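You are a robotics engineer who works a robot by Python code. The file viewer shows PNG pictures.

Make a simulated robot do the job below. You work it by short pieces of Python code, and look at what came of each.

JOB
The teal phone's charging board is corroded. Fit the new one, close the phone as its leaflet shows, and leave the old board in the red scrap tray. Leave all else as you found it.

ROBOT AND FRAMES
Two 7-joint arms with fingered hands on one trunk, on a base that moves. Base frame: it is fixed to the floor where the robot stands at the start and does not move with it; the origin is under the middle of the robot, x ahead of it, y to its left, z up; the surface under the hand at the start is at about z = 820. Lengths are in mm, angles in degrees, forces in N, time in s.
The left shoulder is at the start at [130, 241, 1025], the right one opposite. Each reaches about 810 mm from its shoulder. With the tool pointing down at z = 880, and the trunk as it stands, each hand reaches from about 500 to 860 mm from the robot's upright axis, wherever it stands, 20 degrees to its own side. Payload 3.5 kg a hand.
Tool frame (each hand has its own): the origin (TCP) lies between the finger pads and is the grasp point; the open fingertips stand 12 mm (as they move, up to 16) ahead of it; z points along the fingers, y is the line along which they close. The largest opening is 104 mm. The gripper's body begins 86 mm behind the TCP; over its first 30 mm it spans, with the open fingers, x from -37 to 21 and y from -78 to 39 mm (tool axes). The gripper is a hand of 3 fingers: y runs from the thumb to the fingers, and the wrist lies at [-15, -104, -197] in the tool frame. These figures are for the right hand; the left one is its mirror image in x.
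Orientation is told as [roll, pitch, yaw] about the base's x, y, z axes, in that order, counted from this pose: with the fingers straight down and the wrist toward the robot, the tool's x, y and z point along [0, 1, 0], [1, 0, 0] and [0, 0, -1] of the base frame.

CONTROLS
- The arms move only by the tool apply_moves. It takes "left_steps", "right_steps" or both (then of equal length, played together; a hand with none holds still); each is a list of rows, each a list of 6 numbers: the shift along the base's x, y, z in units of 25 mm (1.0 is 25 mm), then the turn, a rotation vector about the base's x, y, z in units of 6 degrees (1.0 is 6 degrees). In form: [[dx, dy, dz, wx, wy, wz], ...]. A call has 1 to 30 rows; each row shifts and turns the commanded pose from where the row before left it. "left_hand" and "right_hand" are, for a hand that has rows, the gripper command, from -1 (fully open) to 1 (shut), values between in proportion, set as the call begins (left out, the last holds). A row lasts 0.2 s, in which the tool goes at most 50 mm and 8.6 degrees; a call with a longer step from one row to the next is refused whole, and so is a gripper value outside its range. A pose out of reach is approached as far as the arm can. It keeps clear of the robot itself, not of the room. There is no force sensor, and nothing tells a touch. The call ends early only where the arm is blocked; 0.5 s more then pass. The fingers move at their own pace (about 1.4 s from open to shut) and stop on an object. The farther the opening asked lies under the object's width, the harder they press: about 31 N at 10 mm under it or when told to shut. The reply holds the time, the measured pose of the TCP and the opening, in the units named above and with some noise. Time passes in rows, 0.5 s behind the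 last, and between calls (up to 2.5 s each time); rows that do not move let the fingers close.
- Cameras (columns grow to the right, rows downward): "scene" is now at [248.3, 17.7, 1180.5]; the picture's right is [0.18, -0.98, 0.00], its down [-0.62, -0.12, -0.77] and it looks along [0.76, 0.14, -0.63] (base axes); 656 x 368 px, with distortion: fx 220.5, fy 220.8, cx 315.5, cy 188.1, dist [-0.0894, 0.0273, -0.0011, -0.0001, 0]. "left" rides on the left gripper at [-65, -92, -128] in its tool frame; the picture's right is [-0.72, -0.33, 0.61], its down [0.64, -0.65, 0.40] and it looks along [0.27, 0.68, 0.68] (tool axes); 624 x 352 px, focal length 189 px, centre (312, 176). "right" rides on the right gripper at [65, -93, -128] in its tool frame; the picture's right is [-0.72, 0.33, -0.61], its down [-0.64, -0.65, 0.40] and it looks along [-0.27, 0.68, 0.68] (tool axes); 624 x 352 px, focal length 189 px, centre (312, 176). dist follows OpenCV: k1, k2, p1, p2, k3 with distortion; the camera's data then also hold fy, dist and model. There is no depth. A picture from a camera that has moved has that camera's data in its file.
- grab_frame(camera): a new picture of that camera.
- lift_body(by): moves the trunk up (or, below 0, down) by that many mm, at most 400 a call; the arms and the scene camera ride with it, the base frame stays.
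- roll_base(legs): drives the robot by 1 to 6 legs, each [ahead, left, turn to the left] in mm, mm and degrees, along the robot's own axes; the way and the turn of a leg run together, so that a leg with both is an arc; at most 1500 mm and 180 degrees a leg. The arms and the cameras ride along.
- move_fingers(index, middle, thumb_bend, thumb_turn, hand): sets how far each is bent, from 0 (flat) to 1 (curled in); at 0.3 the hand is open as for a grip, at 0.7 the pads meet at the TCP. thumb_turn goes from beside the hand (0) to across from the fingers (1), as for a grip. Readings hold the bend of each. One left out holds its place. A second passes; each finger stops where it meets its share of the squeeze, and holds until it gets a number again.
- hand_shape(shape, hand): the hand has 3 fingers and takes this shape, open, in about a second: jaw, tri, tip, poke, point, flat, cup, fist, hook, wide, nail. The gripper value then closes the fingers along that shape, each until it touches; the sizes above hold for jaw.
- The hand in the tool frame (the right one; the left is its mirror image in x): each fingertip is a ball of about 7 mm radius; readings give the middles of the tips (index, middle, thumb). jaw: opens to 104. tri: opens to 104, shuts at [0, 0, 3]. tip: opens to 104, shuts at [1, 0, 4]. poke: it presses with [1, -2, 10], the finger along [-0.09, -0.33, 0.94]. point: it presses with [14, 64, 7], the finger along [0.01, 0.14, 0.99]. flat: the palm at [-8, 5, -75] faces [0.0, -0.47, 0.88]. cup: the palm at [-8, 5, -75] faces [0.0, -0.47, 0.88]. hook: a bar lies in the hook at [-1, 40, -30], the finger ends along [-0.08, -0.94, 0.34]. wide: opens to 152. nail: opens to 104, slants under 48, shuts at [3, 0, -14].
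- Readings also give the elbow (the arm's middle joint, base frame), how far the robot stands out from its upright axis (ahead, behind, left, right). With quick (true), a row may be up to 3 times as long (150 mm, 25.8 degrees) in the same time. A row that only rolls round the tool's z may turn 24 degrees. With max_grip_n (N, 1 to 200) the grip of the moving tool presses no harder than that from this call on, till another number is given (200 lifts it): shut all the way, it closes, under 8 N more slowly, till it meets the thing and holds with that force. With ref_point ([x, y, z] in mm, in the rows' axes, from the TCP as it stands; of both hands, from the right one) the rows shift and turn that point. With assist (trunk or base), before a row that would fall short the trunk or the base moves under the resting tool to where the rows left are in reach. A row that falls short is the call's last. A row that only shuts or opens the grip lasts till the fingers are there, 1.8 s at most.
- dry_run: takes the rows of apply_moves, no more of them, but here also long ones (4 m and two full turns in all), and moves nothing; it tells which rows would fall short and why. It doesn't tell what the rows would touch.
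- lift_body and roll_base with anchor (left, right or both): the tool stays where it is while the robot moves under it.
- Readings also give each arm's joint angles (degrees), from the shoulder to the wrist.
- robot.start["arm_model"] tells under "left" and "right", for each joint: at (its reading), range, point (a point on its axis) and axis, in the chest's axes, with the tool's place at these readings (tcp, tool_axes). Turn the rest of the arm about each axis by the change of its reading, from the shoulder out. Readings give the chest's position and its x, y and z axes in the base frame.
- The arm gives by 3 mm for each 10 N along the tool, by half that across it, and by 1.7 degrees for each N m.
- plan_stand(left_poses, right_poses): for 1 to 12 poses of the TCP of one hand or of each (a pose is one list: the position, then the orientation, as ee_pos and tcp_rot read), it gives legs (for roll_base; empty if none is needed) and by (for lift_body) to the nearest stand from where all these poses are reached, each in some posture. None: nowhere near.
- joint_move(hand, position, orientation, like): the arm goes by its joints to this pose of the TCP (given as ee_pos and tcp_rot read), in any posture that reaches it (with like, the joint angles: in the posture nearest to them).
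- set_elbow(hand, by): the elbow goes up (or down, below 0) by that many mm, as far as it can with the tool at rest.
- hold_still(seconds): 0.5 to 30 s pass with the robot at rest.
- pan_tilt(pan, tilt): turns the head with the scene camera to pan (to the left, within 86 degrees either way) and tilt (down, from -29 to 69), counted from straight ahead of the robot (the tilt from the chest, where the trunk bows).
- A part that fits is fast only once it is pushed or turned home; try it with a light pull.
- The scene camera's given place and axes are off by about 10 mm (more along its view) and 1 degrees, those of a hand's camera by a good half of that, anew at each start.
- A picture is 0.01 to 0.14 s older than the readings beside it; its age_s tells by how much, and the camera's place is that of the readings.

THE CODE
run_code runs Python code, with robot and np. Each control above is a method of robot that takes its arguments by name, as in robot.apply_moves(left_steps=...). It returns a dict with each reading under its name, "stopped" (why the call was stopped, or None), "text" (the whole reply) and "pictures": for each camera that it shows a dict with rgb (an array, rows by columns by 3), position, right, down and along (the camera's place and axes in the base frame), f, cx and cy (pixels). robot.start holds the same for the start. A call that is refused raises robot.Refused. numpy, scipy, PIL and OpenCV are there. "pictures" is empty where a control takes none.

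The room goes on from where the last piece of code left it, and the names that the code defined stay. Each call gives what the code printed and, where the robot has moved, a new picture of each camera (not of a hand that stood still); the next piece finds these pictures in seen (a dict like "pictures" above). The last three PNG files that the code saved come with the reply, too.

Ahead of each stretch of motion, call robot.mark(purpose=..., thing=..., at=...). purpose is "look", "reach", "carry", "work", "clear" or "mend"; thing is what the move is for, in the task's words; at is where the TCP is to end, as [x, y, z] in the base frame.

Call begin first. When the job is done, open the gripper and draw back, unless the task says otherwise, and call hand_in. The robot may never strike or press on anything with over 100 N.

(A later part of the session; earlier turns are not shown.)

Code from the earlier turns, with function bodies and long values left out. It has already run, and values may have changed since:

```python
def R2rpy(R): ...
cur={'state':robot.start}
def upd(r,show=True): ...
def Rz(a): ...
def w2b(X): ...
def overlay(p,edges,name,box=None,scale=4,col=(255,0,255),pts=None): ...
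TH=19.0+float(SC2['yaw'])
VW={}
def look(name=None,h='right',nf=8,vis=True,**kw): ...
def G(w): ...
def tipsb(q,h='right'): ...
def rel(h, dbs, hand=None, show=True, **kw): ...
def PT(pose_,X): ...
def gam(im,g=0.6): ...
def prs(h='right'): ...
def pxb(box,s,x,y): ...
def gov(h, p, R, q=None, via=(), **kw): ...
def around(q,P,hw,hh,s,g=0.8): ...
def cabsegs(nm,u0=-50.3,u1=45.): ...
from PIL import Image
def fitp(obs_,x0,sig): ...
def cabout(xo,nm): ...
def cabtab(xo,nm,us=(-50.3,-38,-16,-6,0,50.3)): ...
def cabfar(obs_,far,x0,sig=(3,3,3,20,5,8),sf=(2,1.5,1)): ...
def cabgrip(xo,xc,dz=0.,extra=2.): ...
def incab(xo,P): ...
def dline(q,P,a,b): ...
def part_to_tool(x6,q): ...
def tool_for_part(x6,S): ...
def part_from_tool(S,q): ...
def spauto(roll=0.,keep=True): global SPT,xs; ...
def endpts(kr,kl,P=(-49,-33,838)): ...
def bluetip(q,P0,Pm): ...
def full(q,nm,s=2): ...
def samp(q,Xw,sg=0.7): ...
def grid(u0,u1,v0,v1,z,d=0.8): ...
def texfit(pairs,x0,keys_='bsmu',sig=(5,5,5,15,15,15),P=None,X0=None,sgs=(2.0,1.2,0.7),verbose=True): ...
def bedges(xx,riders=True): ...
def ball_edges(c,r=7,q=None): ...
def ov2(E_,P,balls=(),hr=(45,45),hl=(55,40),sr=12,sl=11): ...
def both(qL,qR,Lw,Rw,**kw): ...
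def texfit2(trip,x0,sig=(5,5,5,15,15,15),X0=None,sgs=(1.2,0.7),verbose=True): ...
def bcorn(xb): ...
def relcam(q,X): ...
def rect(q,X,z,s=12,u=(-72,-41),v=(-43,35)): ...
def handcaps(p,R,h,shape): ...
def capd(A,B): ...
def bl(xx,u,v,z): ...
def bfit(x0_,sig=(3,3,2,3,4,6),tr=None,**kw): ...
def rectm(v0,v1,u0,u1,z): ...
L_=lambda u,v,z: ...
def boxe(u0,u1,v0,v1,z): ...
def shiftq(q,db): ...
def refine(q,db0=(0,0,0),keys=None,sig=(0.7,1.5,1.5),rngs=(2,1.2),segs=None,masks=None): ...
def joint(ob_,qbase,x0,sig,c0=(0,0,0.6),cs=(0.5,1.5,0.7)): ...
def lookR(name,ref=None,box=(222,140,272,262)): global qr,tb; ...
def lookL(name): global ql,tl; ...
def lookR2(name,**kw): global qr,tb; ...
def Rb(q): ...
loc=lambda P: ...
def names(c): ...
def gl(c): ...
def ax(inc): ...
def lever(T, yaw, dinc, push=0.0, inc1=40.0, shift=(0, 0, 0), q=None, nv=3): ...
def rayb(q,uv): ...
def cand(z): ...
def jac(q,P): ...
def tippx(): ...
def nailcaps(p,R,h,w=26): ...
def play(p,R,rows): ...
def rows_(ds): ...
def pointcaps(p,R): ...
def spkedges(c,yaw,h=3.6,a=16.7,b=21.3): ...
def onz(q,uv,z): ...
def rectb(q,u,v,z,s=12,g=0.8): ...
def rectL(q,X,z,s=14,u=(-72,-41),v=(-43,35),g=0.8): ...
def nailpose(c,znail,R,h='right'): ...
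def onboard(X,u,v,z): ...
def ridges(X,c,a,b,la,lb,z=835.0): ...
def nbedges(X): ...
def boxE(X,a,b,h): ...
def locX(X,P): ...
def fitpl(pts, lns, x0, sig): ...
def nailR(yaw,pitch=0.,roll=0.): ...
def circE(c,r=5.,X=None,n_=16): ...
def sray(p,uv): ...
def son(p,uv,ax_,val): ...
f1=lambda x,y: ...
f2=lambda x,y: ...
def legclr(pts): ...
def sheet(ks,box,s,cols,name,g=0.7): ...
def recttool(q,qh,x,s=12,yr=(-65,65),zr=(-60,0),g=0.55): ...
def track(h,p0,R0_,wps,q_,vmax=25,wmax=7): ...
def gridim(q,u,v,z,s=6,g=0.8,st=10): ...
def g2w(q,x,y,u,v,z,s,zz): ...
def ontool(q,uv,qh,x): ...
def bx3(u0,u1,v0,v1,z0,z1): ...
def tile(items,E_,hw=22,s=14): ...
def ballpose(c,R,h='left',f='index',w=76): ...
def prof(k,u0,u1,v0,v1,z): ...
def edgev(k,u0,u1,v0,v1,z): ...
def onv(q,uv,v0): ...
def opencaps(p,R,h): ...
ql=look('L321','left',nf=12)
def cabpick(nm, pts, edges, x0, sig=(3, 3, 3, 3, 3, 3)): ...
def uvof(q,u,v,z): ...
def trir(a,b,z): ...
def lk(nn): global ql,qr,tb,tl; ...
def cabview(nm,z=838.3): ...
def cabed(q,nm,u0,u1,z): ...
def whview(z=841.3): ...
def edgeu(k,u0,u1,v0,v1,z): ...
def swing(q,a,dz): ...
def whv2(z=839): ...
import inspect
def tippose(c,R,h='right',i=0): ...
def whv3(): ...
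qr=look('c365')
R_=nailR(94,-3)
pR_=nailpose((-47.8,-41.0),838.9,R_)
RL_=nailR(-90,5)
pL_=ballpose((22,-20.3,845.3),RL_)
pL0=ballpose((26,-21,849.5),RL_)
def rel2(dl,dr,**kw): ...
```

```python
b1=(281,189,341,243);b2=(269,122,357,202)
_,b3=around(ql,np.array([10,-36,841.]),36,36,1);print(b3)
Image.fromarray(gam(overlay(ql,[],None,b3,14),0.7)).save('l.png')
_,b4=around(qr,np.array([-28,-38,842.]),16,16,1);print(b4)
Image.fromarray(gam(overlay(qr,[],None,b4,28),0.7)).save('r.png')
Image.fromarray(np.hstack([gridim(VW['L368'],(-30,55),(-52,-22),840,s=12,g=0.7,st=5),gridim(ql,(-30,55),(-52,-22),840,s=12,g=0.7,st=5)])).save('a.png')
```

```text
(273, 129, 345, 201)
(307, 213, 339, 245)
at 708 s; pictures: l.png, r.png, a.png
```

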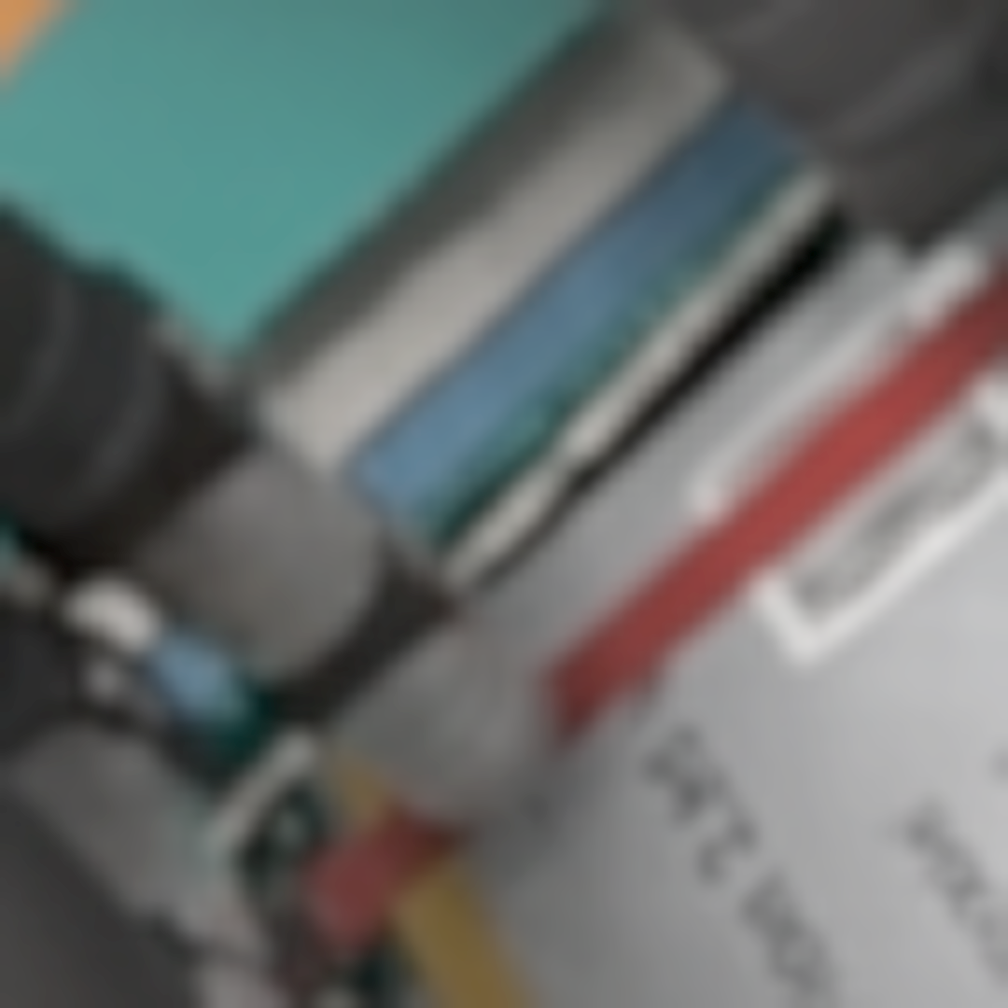

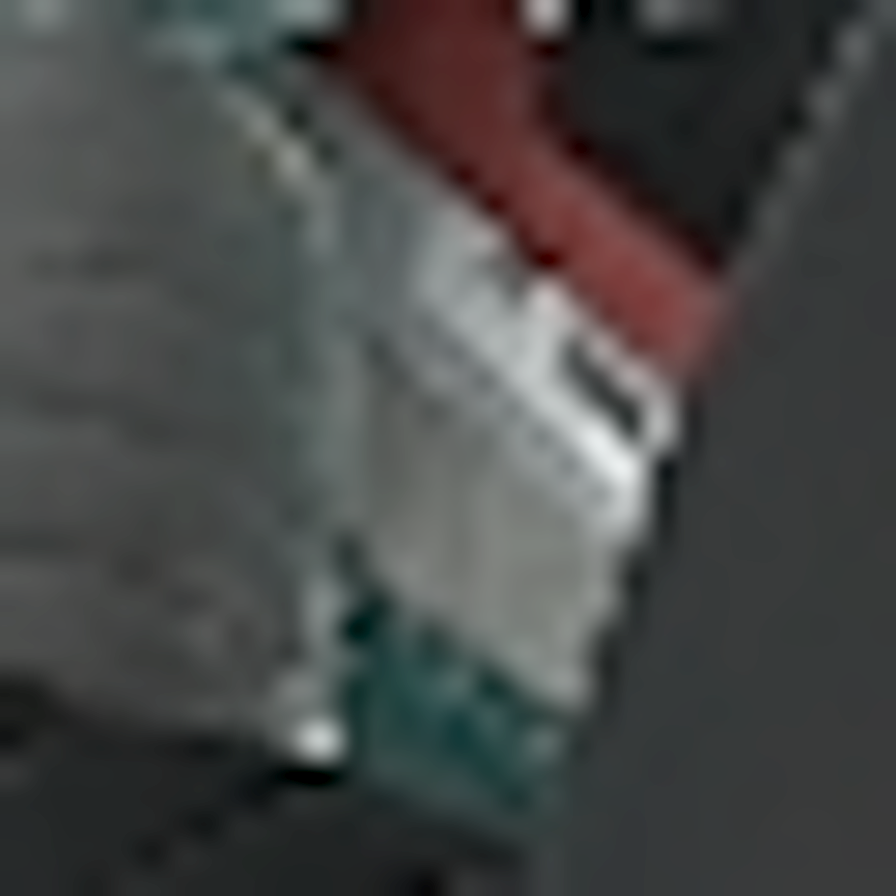

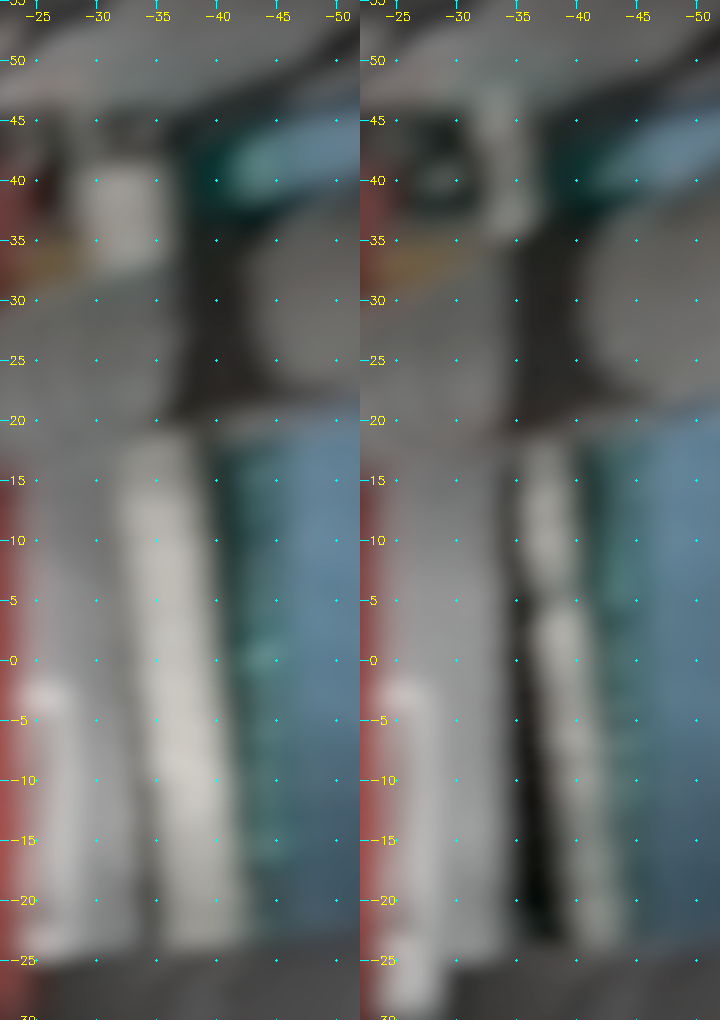

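```python
ed=[(qr,pxb(b4,28,390,595),-1),(qr,pxb(b4,28,560,715),-1),(qr,pxb(b4,28,440,405),1),(qr,pxb(b4,28,600,520),1)]
ed+=[(ql,pxb(b3,14,*p),-1) for p in [(474,540),(644,358),(803,184),(243,793)]]+[(ql,pxb(b3,14,*p),1) for p in [(487,556),(657,376),(817,200),(257,807)]]
xr=cabpick('white',[],ed,[0,-37,841,25,2.6,4],sig=(0.3,3,3,30,3,3))
print(w2b(PT(xr,[[-47.8,2.45,0],[-47.8,-2.45,0],[-47.8,1.95,-4],[-47.8,-1.95,-4]])).round(1))
print(w2b(PT(xr,[[47.8,2.45,0],[47.8,-2.45,0],[47.8,1.95,-2.8],[47.8,-1.95,-2.8]])).round(1))
```

```text
fit [  0.   -37.51 841.57  26.5    1.48   5.32] res [ 0.4  0.1 -0.1 -0.4  0.1 -0.   0.   0.   0.1 -0.1 -0.  -0. ] near [-50.07 -42.17 842.87] far [ 50.07 -32.85 840.27]
[[-47.8 -39.8 843.9]
 [-47.4 -44.1 841.7]
 [-48.  -38.4 840.1]
 [-47.7 -41.9 838.4]]
[[ 47.4 -30.9 841.4]
 [ 47.8 -35.3 839.2]
 [ 47.3 -30.1 838.7]
 [ 47.5 -33.6 837. ]]
at 708 s; pictures: none, as the robot has not moved
```

```python
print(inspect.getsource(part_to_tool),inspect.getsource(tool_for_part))
Sw=part_to_tool(xr,qr)
xt0=xr+[0,0.3,0.7,0,0.6,-0.3]
xt1=np.array([-0.2,-34.0,842.0,18,1.8,0.8])
T0=tool_for_part(xt0,Sw);T1=tool_for_part(xt1,Sw)
for T in (T0,T1): print(w2b(T[0]),R2rpy(Rz(-TH)@T[1]),w2b(T[0]+np.array(cur['state']['right_fingertips'])@T[1].T).round(1).tolist())
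gov('right',T1[0],T1[1],qr,via=[T0],vmax=2.5,wmax=2.5,mark=('carry','white cable'))
lk(370)
xp=part_from_tool(Sw,qr);print(xp)
def whv4(x):
    global b1,b2
    _,b1=around(qr,np.array([-38,-35,841.]),26,24,1)
    Image.fromarray(gam(overlay(qr,cabout(x,'white'),None,b1,18),0.6)).save('r.png')
    _,b2=around(ql,np.array([10,-35,840.]),38,36,1);print(b1,b2)
    Image.fromarray(gam(overlay(ql,cabout(x,'white'),None,b2,13),0.7)).save('l.png')
whv4(xp)
```

```text
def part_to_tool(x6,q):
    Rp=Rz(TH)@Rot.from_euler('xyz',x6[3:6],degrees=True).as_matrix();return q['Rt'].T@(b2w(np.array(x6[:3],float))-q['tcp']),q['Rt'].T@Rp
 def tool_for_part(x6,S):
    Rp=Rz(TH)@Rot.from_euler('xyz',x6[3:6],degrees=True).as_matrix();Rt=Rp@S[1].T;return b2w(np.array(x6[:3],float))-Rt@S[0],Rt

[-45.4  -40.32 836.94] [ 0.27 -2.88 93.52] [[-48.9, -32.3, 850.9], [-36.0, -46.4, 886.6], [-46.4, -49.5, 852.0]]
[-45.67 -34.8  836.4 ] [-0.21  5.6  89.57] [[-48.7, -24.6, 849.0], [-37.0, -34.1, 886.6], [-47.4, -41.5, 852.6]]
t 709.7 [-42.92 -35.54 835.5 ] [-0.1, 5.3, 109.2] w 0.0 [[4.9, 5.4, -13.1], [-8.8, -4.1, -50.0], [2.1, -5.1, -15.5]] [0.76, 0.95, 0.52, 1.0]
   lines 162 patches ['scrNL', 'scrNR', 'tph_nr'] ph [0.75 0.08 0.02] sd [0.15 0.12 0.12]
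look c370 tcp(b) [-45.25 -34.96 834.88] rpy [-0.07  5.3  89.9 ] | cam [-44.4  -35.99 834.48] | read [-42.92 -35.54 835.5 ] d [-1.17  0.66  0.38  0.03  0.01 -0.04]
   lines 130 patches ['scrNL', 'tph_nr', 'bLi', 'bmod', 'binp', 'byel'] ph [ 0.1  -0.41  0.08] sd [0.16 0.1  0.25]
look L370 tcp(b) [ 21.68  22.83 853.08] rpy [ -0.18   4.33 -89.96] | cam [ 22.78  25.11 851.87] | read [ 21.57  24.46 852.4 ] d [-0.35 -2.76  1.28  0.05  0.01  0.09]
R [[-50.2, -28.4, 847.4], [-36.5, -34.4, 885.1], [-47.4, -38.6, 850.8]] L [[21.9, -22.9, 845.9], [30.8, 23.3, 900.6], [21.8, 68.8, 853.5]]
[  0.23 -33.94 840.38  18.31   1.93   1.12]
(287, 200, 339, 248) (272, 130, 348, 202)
at 710 s; pictures: scene, right, r.png, l.png
```

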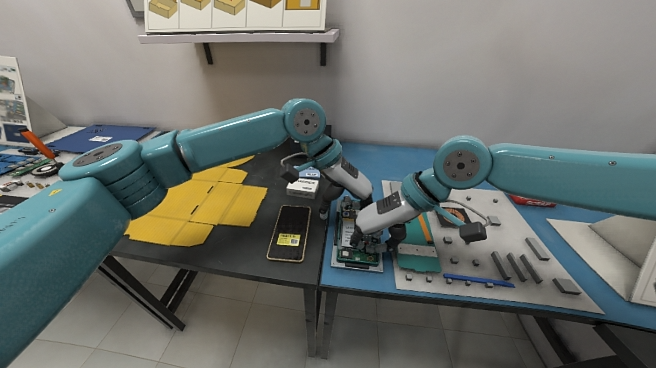

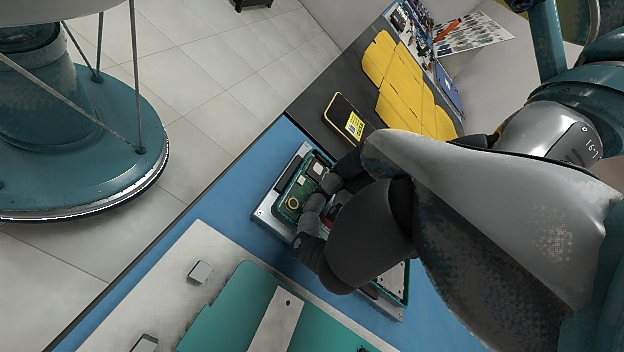

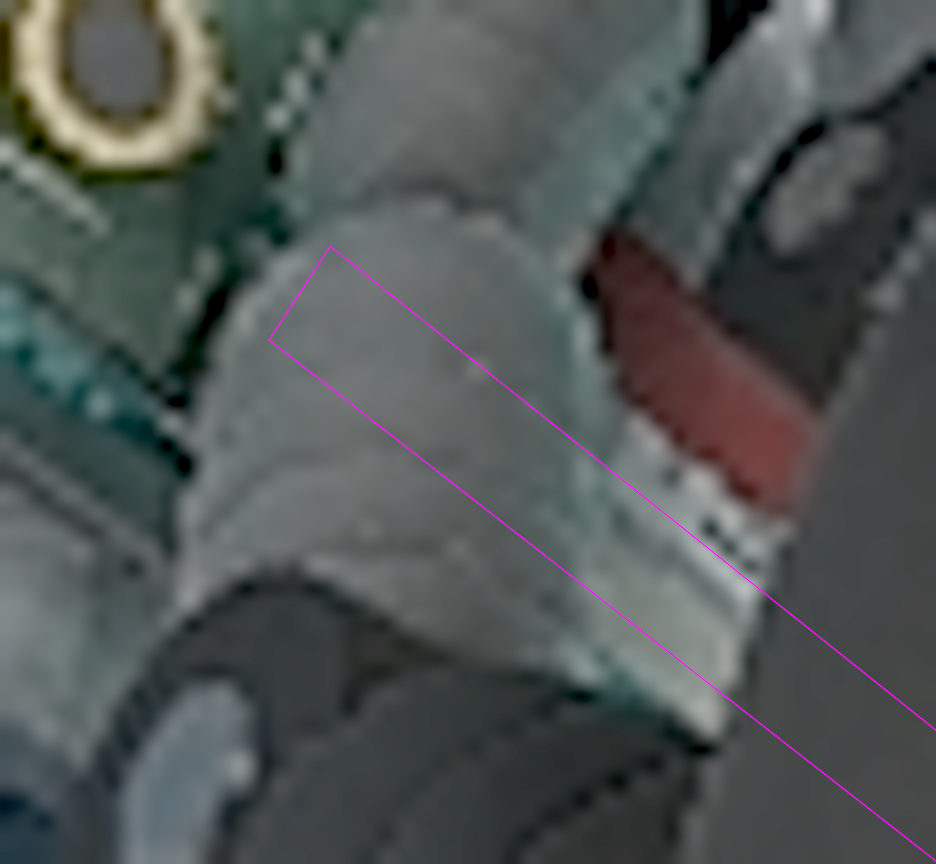

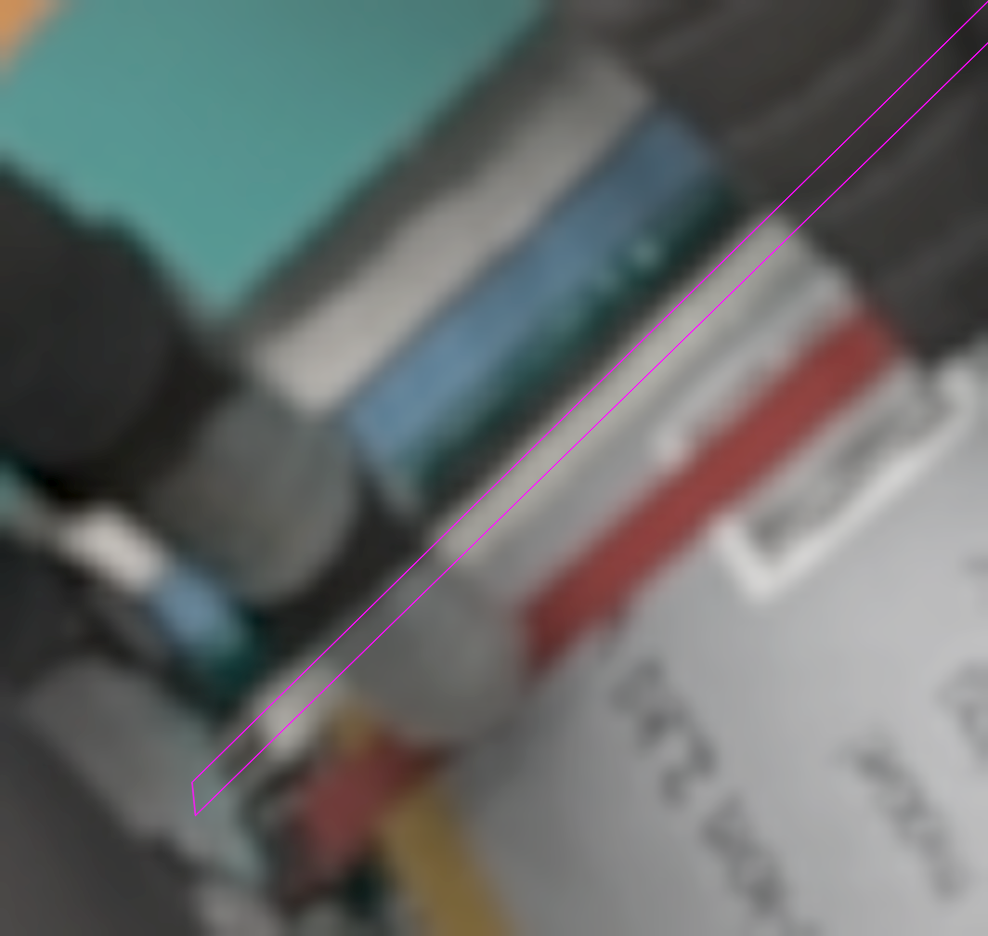

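```python
xs=np.array([-0.2,-33.4,837.6,0,0,0])
whv4(xs)
Image.fromarray(np.hstack([gridim(ql,(-30,55),(-48,-14),837.6,s=12,g=0.7,st=5),gridim(qr,(-60,25),(-48,-14),837.6,s=12,g=0.7,st=5)])).save('a.png')
```

```text
(287, 200, 339, 248) (272, 130, 348, 202)
at 710 s; pictures: r.png, l.png, a.png
```

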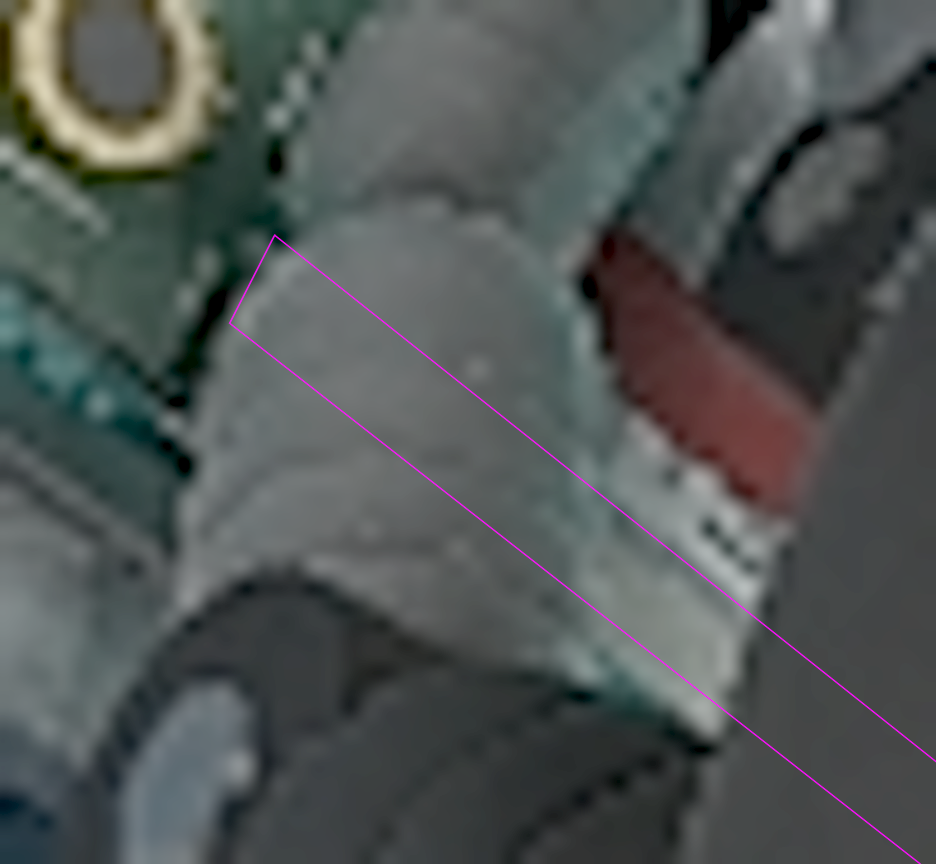

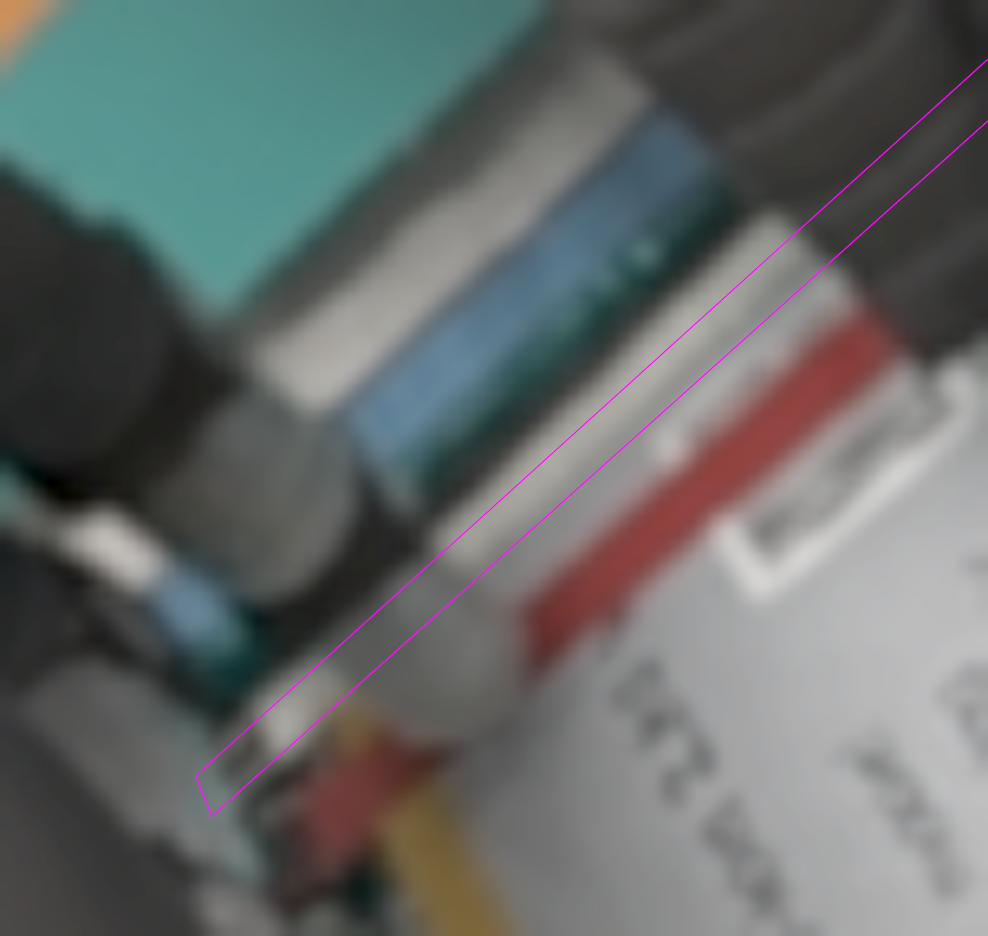

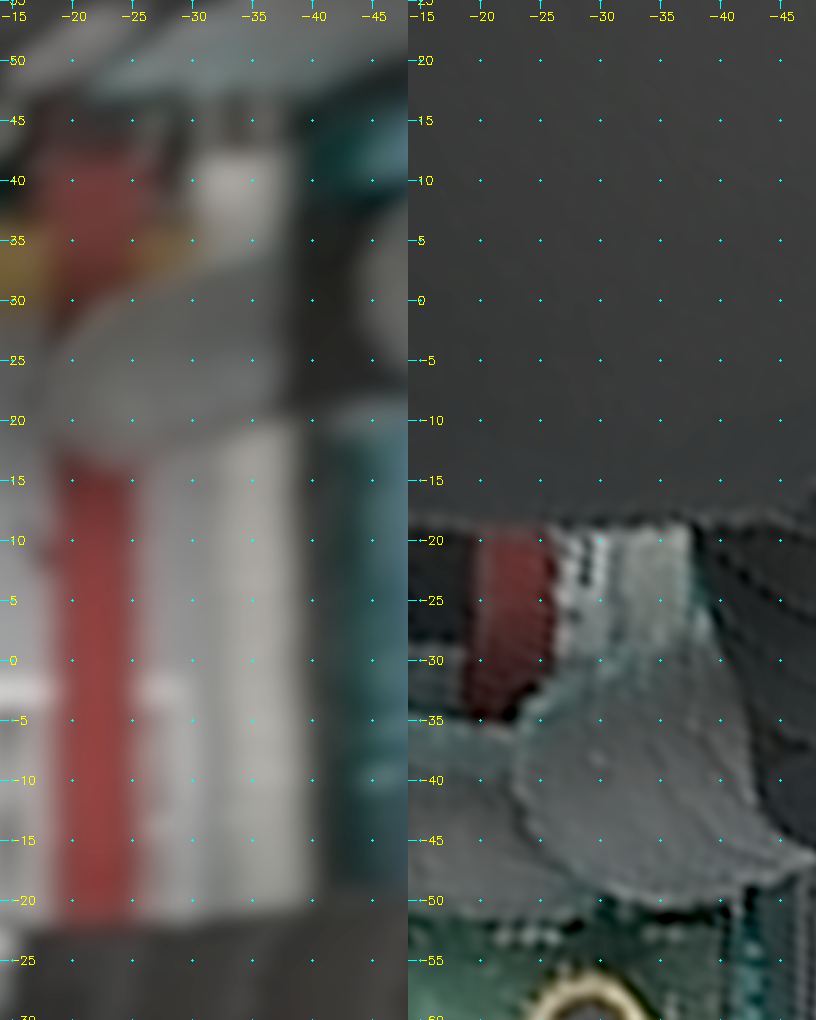

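```python
R_=nailR(90,4);pR_=ballpose((-47.8,-33.5,852.5),R_,'right')
RL_=nailR(-90,5);pL_=ballpose((47.3,-32.8,850),RL_)
print(w2b(pR_),w2b(pL_))
r=both(ql,qr,[(ql['tcp']+[0,0,9],ql['Rt']),(pL_+[0,0,3.5],RL_)],[(qr['tcp']+Rz(TH)@np.array([0,-8,22.]),R_),(pR_,R_)],vL=12,vR=22,mark=('reach','white cable','right'),right_hand=G(76),max_grip_n=5)
lk(371);whv4(xs)
Image.fromarray(np.hstack([gridim(ql,(-35,55),(-48,-14),837.6,s=12,g=0.7,st=5),gridim(qr,(-60,30),(-48,-14),837.6,s=12,g=0.7,st=5)])).save('a.png')
```

```text
[-48.1  -77.11 859.56] [ 47.    10.68 857.82]
t 711.1 stopped None
  left [689.5, 198.1, 854.3] [-0.1, 5.6, -70.8] w 79.6 nail q [107.5, 15.5, -81.7, 71.9, 103.8, -70.9, -33.4]
  right [632.0, 81.6, 859.4] [0.0, 4.3, 109.2] w 78.4 nail q [123.8, 41.6, -102.8, 105.4, 119.8, -57.4, -36.6]
   lines 156 patches ['lab2', 'scrNR', 'tph_nr'] ph [0.75 0.08 0.02] sd [0.15 0.16 0.23]
look c371 tcp(b) [-48.11 -76.59 860.69] rpy [ 0.07  4.29 89.92] | cam [-48.27 -77.28 860.48] | read [-46.14 -77.52 859.4 ] d [-0.04  0.65  0.19  0.02  0.02 -0.  ]
   lines 167 patches ['scrNL', 'blue', 'bLi', 'bmod', 'binp', 'byel'] ph [ 0.5  -0.04  0.03] sd [0.2  0.1  0.22]
look L371 tcp(b) [ 47.21  11.02 856.18] rpy [ -0.04   5.64 -90.02] | cam [ 48.13  12.03 854.15] | read [ 46.56  13.51 854.3 ] d [-0.66 -1.33  1.97 -0.01 -0.02  0.07]
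R [[-48.6, -32.2, 854.0], [-38.4, -77.0, 908.4], [-48.5, -123.2, 861.6]] L [[47.1, -33.4, 847.3], [56.2, 10.3, 903.7], [47.4, 57.0, 857.7]]
(289, 173, 341, 221) (295, 121, 371, 193)
at 711 s; pictures: scene, right, left, r.png, l.png, a.png
```

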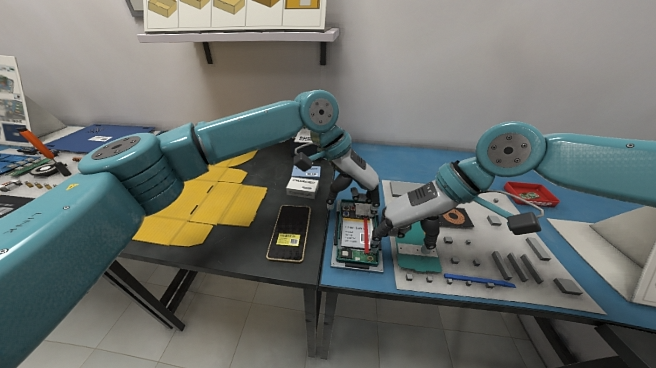

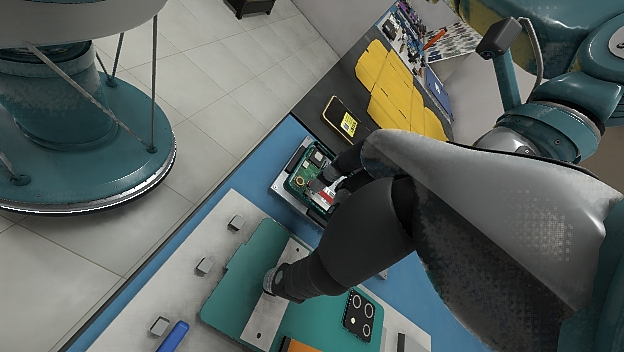

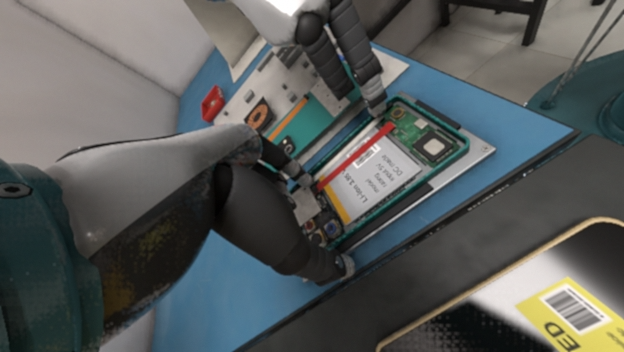

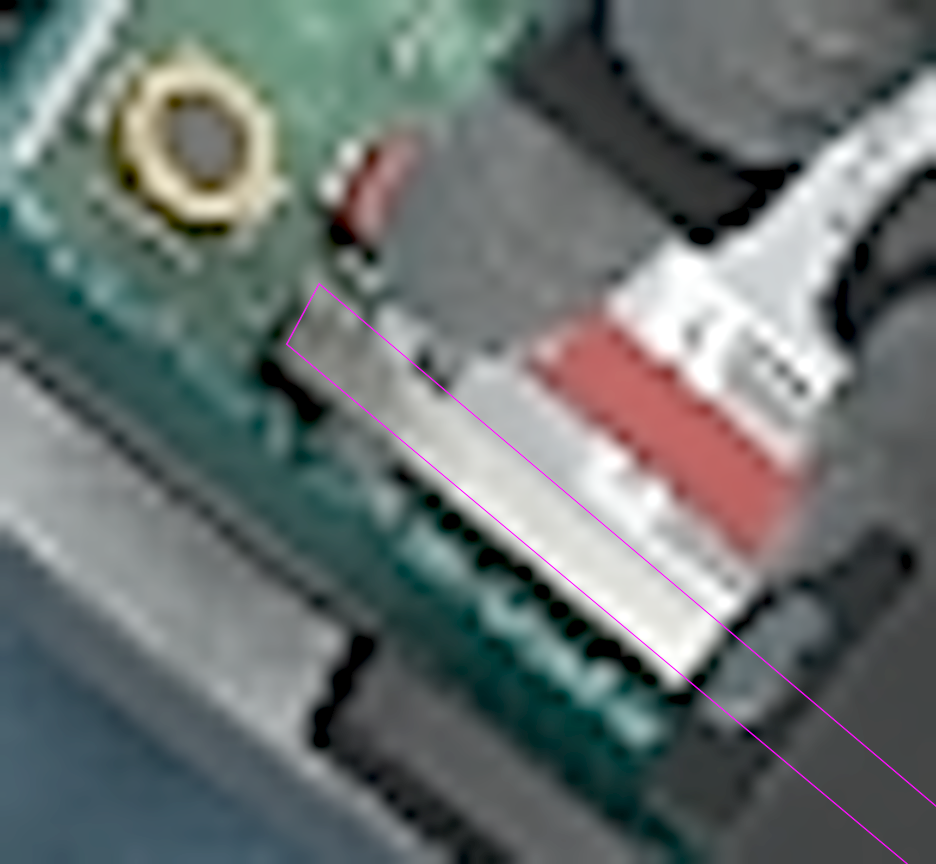

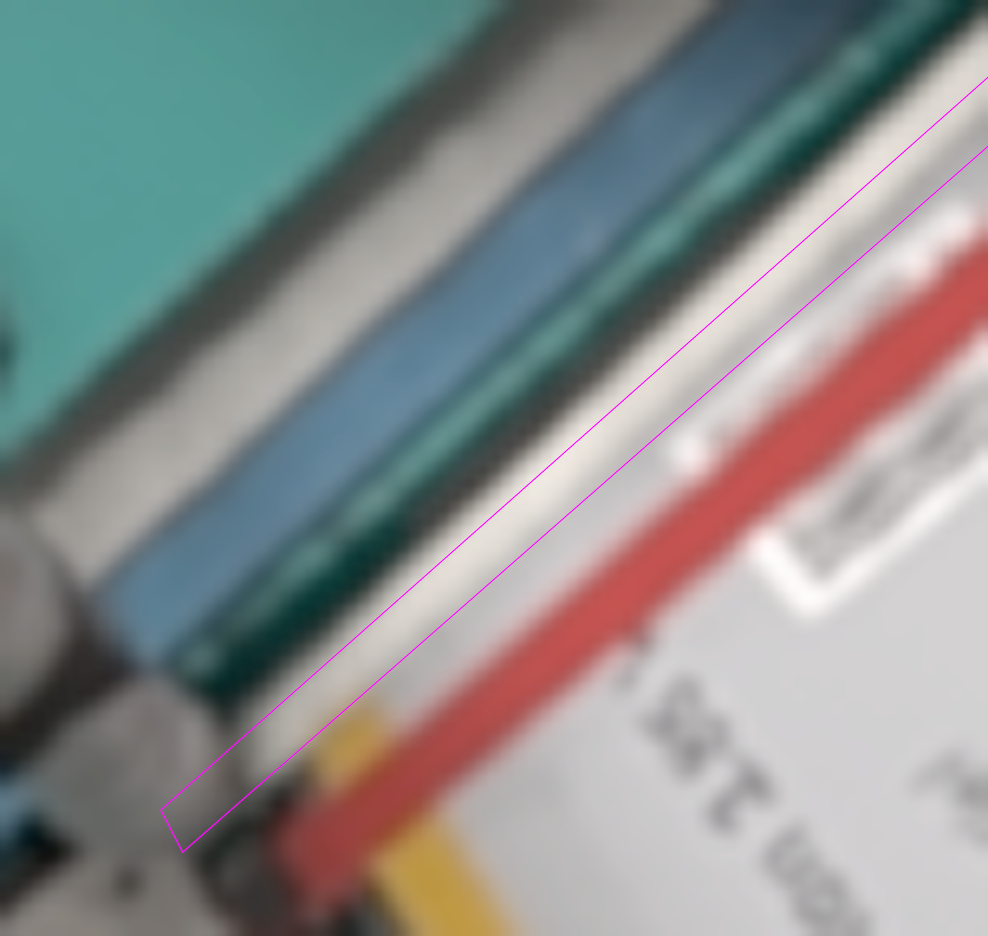

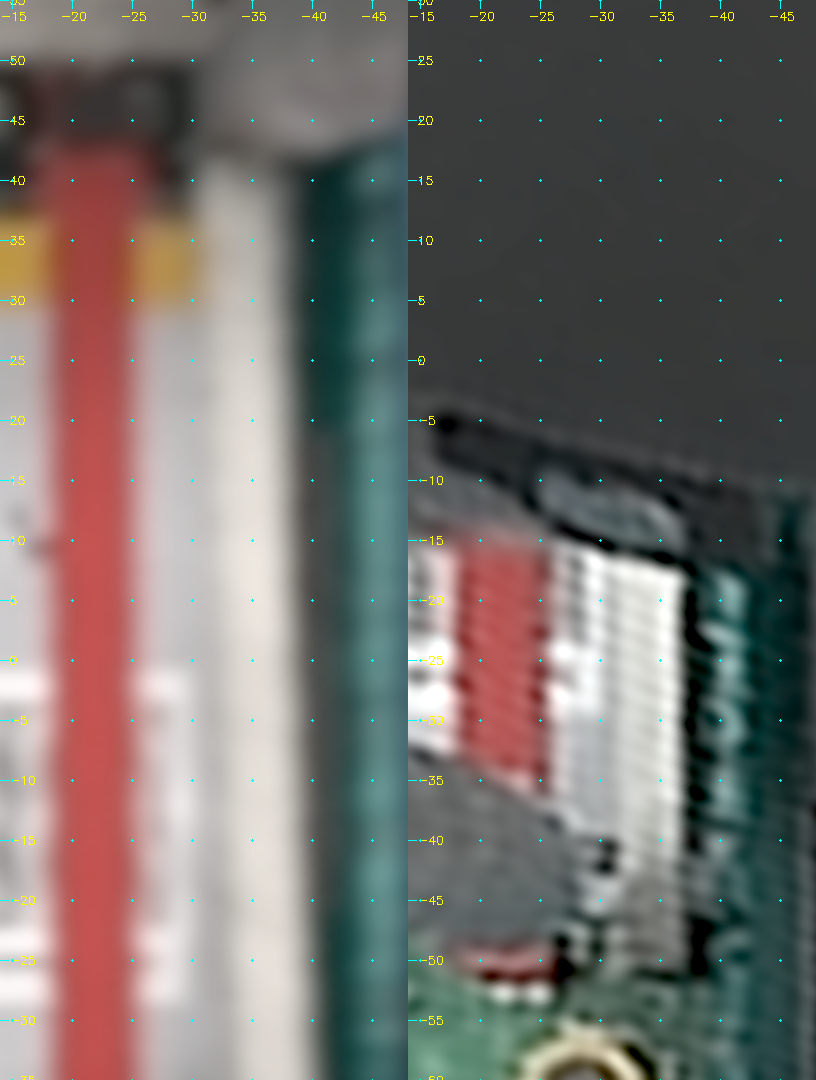

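```python
R_=nailR(90,4);p_=tippose((-47.8,-36.3,846.6),R_)
gov('right',p_,R_,qr,via=[(p_+[0,0,3.5],R_)],vmax=5,mark=('reach','white cable'))
qr=look('c372');tb=tipsb(qr);print(tb[0])
def whv5():
    _,b1=around(qr,np.array([-42,-33,840.]),26,24,1)
    Image.fromarray(gam(overlay(qr,cabout(xs,'white')+ball_edges(tb[0],7,qr),None,b1,18),0.7)).save('r.png')
    Image.fromarray(np.hstack([gridim(ql,(-55,55),(-48,-14),837.6,s=10,g=0.7,st=5),gridim(qr,(-60,50),(-48,-14),837.6,s=10,g=0.7,st=5)])).save('a.png')
ql=look('L372','left',nf=12);tl=tipsb(ql,'left');whv5()
```

```text
t 712.2 [-44.19 -82.55 852.2 ] [0.2, 3.7, 109.3] w 78.5 [[0.2, 46.4, 4.2], [-9.7, -4.0, -47.6], [0.3, -46.5, 2.6]] [0.4, 0.93, 0.39, 1.0]
   lines 165 patches ['lab', 'lab2', 'scrNR', 'tph_nr'] ph [0.75 0.08 0.02] sd [0.14 0.16 0.22]
look c372 tcp(b) [-45.92 -82.03 852.04] rpy [ 0.19  3.75 89.96] | cam [-45.16 -82.86 851.44] | read [-44.19 -82.55 852.2 ] d [-1.02  0.51  0.58  0.02  0.03 -0.06]
[-46.1  -36.   844.82]
   lines 167 patches ['scrNL', 'blue', 'bLi', 'bmod', 'binp', 'byel'] ph [ 0.5  -0.04  0.02] sd [0.19 0.1  0.22]
look L372 tcp(b) [ 47.27  11.33 856.08] rpy [  0.06   5.63 -89.99] | cam [ 48.19  12.33 854.18] | read [ 46.69  13.88 854.4 ] d [-0.66 -1.3   1.85 -0.01 -0.03  0.05]
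at 712 s; pictures: scene, right, r.png, a.png
```

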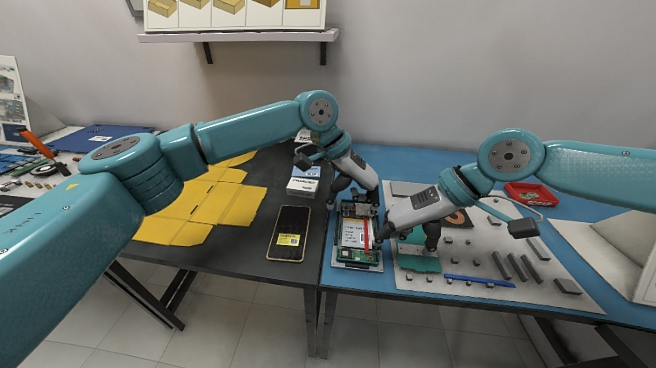

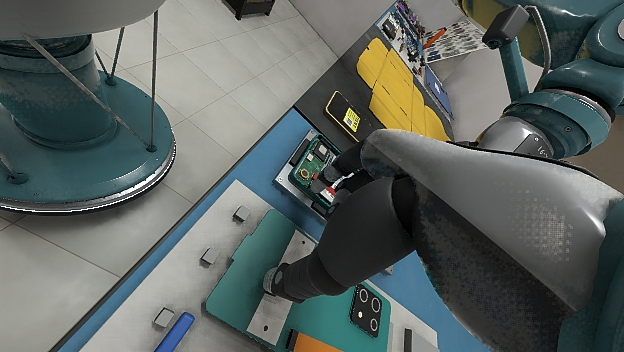

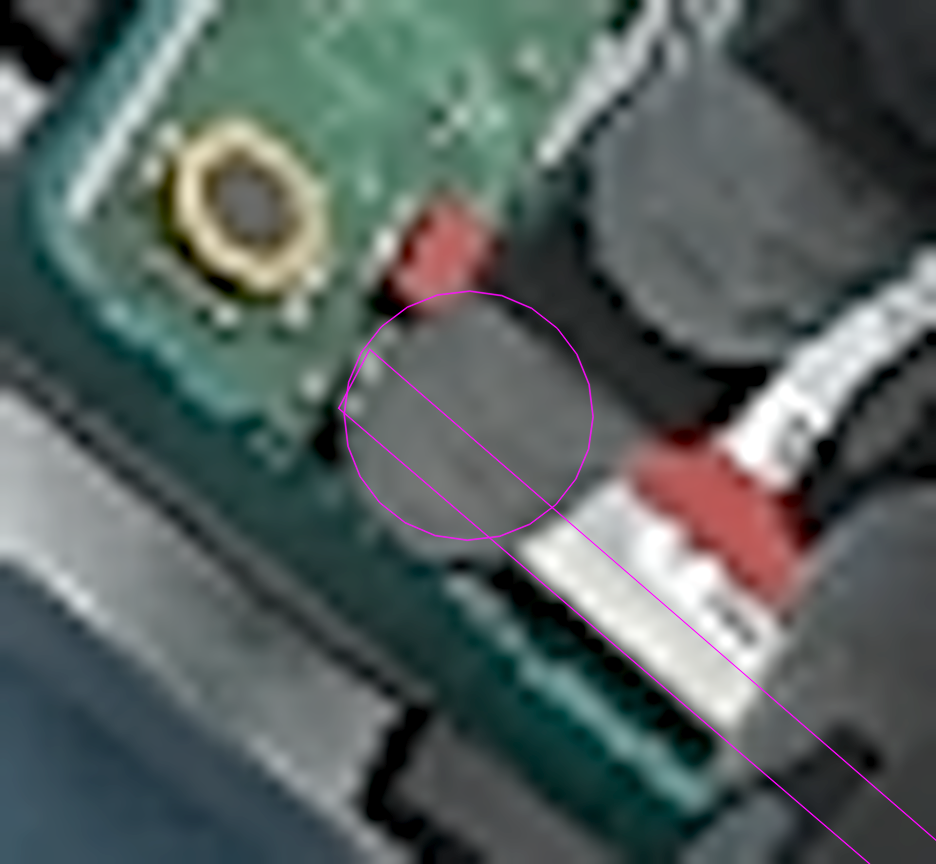

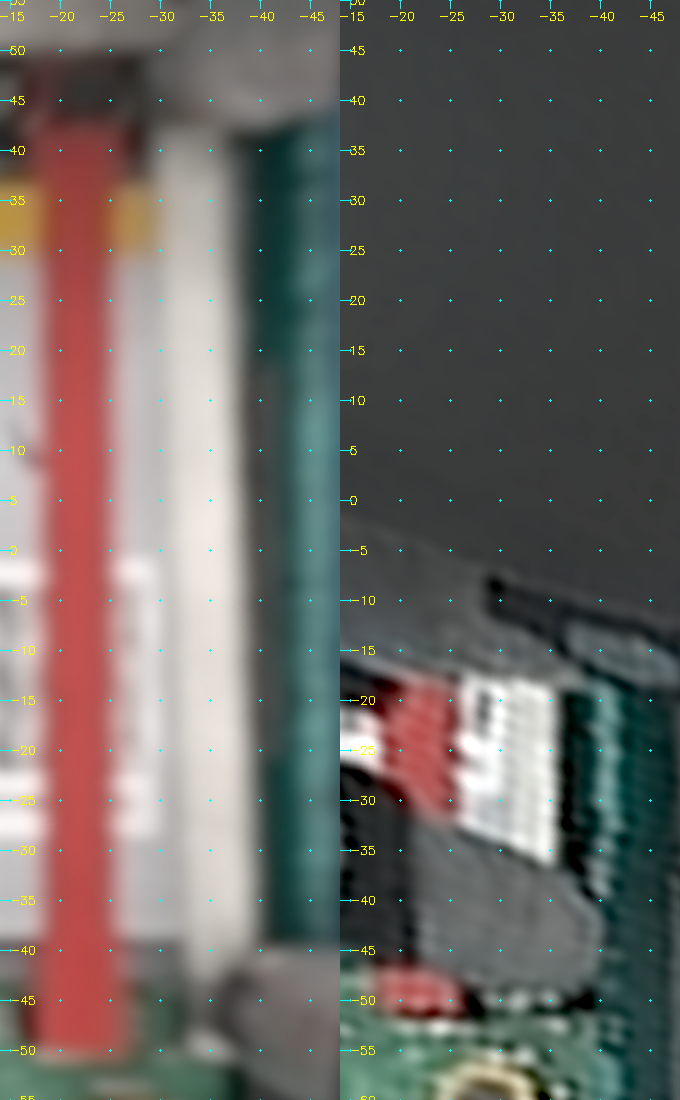

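```python
robot.mark(purpose='work',thing='white cable',at=[float(v) for v in qr['tcp']+Rz(TH)@np.array([-0.5,3,-2.5])])
rel('right',[(-0.3,1.5,-1.0),(-0.3,1.5,-1.5)])
lk(373);whv5()
```

```text
t 713.4 stop None [-45.47 -79.24 851.1 ] [0.1, 3.6, 109.3] w 79.4 [[0.0, 43.3, 3.8], [-9.7, -4.0, -47.6], [0.3, -46.5, 2.6]]
   lines 162 patches ['lab', 'lab2', 'scrNR', 'tph_nr'] ph [0.75 0.08 0.02] sd [0.14 0.15 0.24]
look c373 tcp(b) [-46.88 -78.45 851.39] rpy [-0.04  3.47 89.82] | cam [-45.7  -78.56 850.97] | read [-45.47 -79.24 851.1 ] d [-1.12 -0.24  0.45 -0.    0.06 -0.07]
   lines 167 patches ['scrNL', 'blue', 'bLi', 'bmod', 'binp', 'byel'] ph [ 0.33 -0.01  0.02] sd [0.19 0.1  0.22]
look L373 tcp(b) [ 47.06  11.17 856.17] rpy [  0.07   5.61 -90.  ] | cam [ 48.07  12.23 854.3 ] | read [ 46.53  13.73 854.5 ] d [-0.74 -1.37  1.8  -0.03 -0.03  0.06]
R [[-46.7, -35.5, 845.0], [-37.2, -79.6, 899.2], [-47.3, -125.0, 851.6]] L [[47.0, -33.3, 847.3], [56.0, 10.5, 903.7], [47.3, 57.1, 857.7]]
at 713 s; pictures: scene, right, r.png, a.png
```

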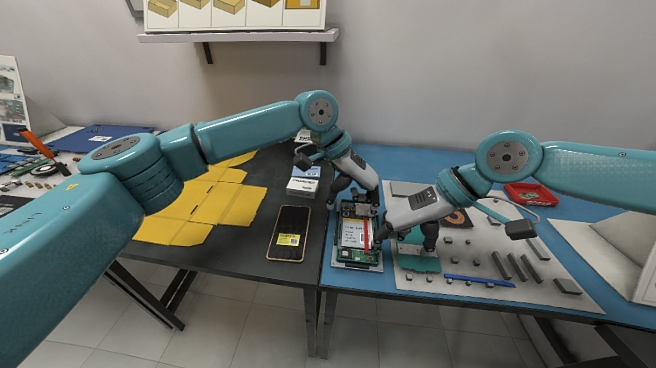

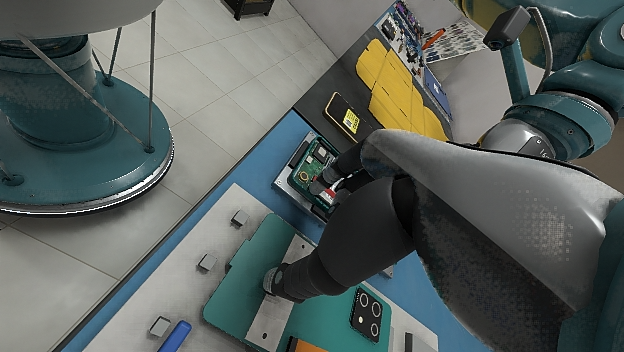

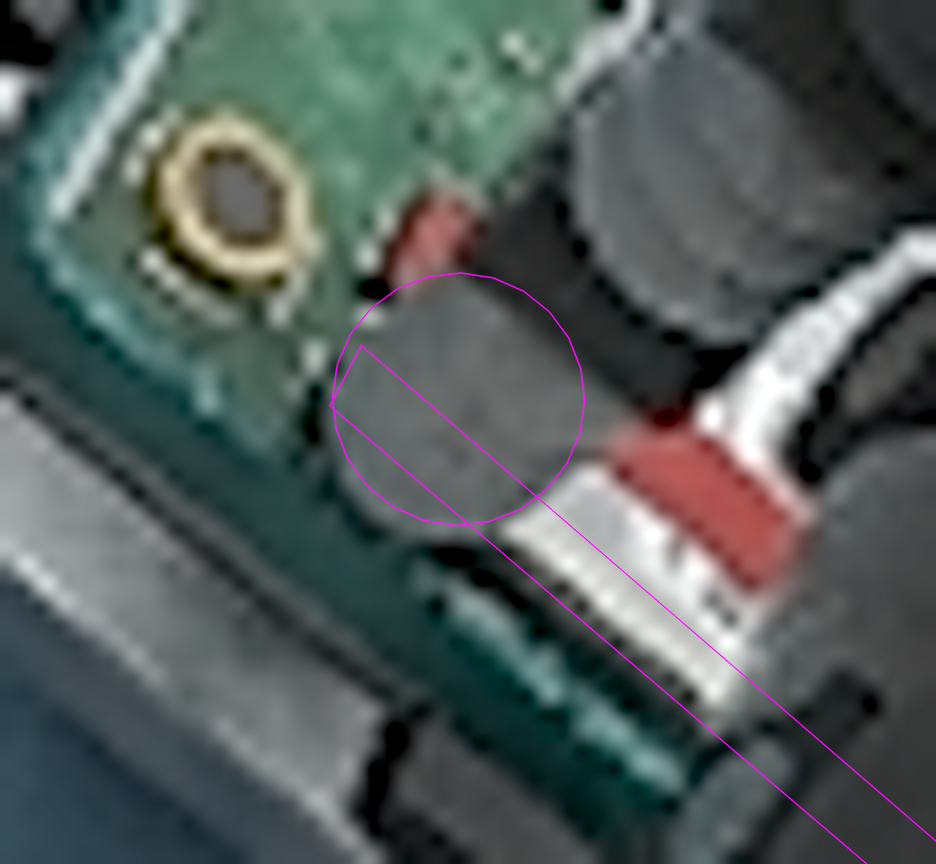

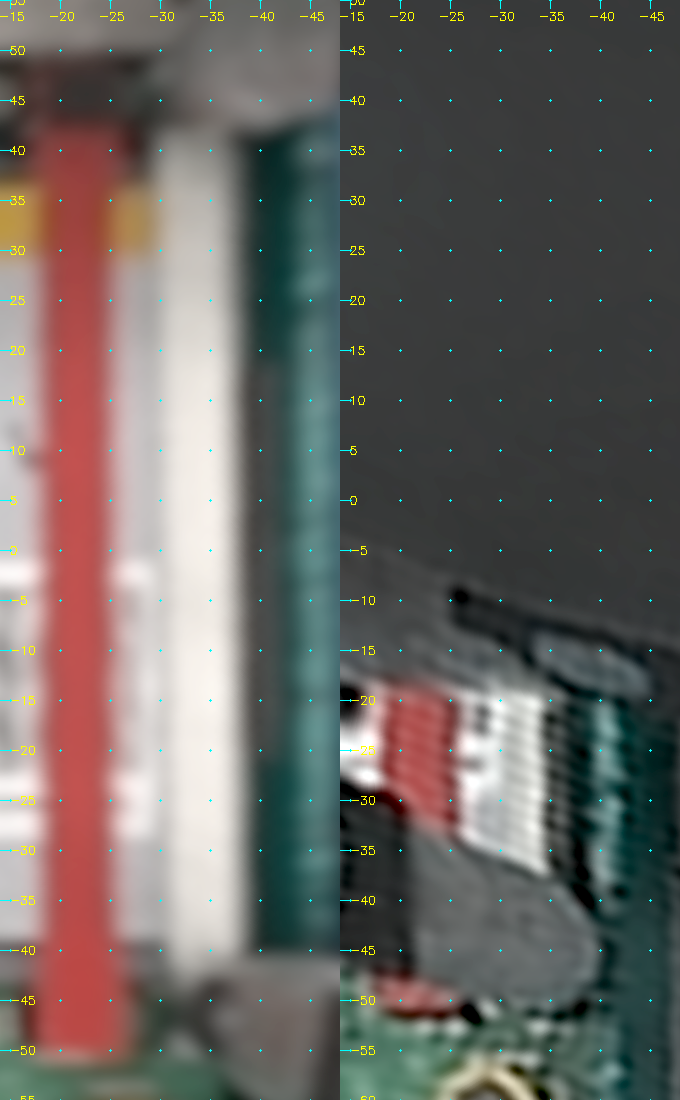

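```python
robot.mark(purpose='work',thing='white cable',at=[float(v) for v in qr['tcp']+[0,0,-4.5]])
rel2([(0,0.3,-3),(0,0,-2.5),(0,0,-2),(0,0,-1.5),(0,0,0)],[(0,0,0),(0,-0.3,-1.5),(0,-0.3,-1.5),(0,0,-1.5),(0,0,0)])
lk(374);whv5()
```

```text
stop None
t 714.9 [ 46.99  12.93 851.  ] [0.3, 4.7, -70.8] w 76.0 [[-0.2, 44.9, 3.9], [9.0, -4.0, -47.4], [0.2, -45.9, 3.0]] [0.41, 0.93, 0.4, 0.99]
t 714.9 [-45.24 -78.89 849.  ] [0.0, 2.8, 109.1] w 75.9 [[-0.2, 45.3, 2.8], [-9.7, -4.0, -47.6], [0.3, -46.5, 2.6]] [0.41, 0.93, 0.39, 0.99]
   lines 162 patches ['lab', 'lab2', 'scrNR', 'tph_nr'] ph [0.75 0.08 0.02] sd [0.13 0.14 0.21]
look c374 tcp(b) [-47.08 -78.11 849.74] rpy [-0.02  2.93 89.86] | cam [-46.98 -79.25 849.15] | read [-45.24 -78.89 849.  ] d [-0.59  1.12  0.61 -0.01  0.01 -0.09]
   lines 171 patches ['scrNL', 'blue', 'bLi', 'bmod', 'binp', 'byel'] ph [0.43 0.09 0.03] sd [0.19 0.1  0.21]
look L374 tcp(b) [ 46.71  11.26 852.84] rpy [  0.26   4.65 -89.9 ] | cam [ 47.1   13.07 851.22] | read [ 46.99  12.93 851.  ] d [ 0.07 -1.83  1.52 -0.04 -0.05  0.06]
R [[-46.8, -33.0, 844.6], [-37.4, -79.7, 897.5], [-47.5, -124.7, 849.5]] L [[46.6, -33.2, 845.3], [55.5, 11.4, 900.4], [46.8, 57.3, 853.6]]
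at 715 s; pictures: scene, right, left, r.png, a.png
```

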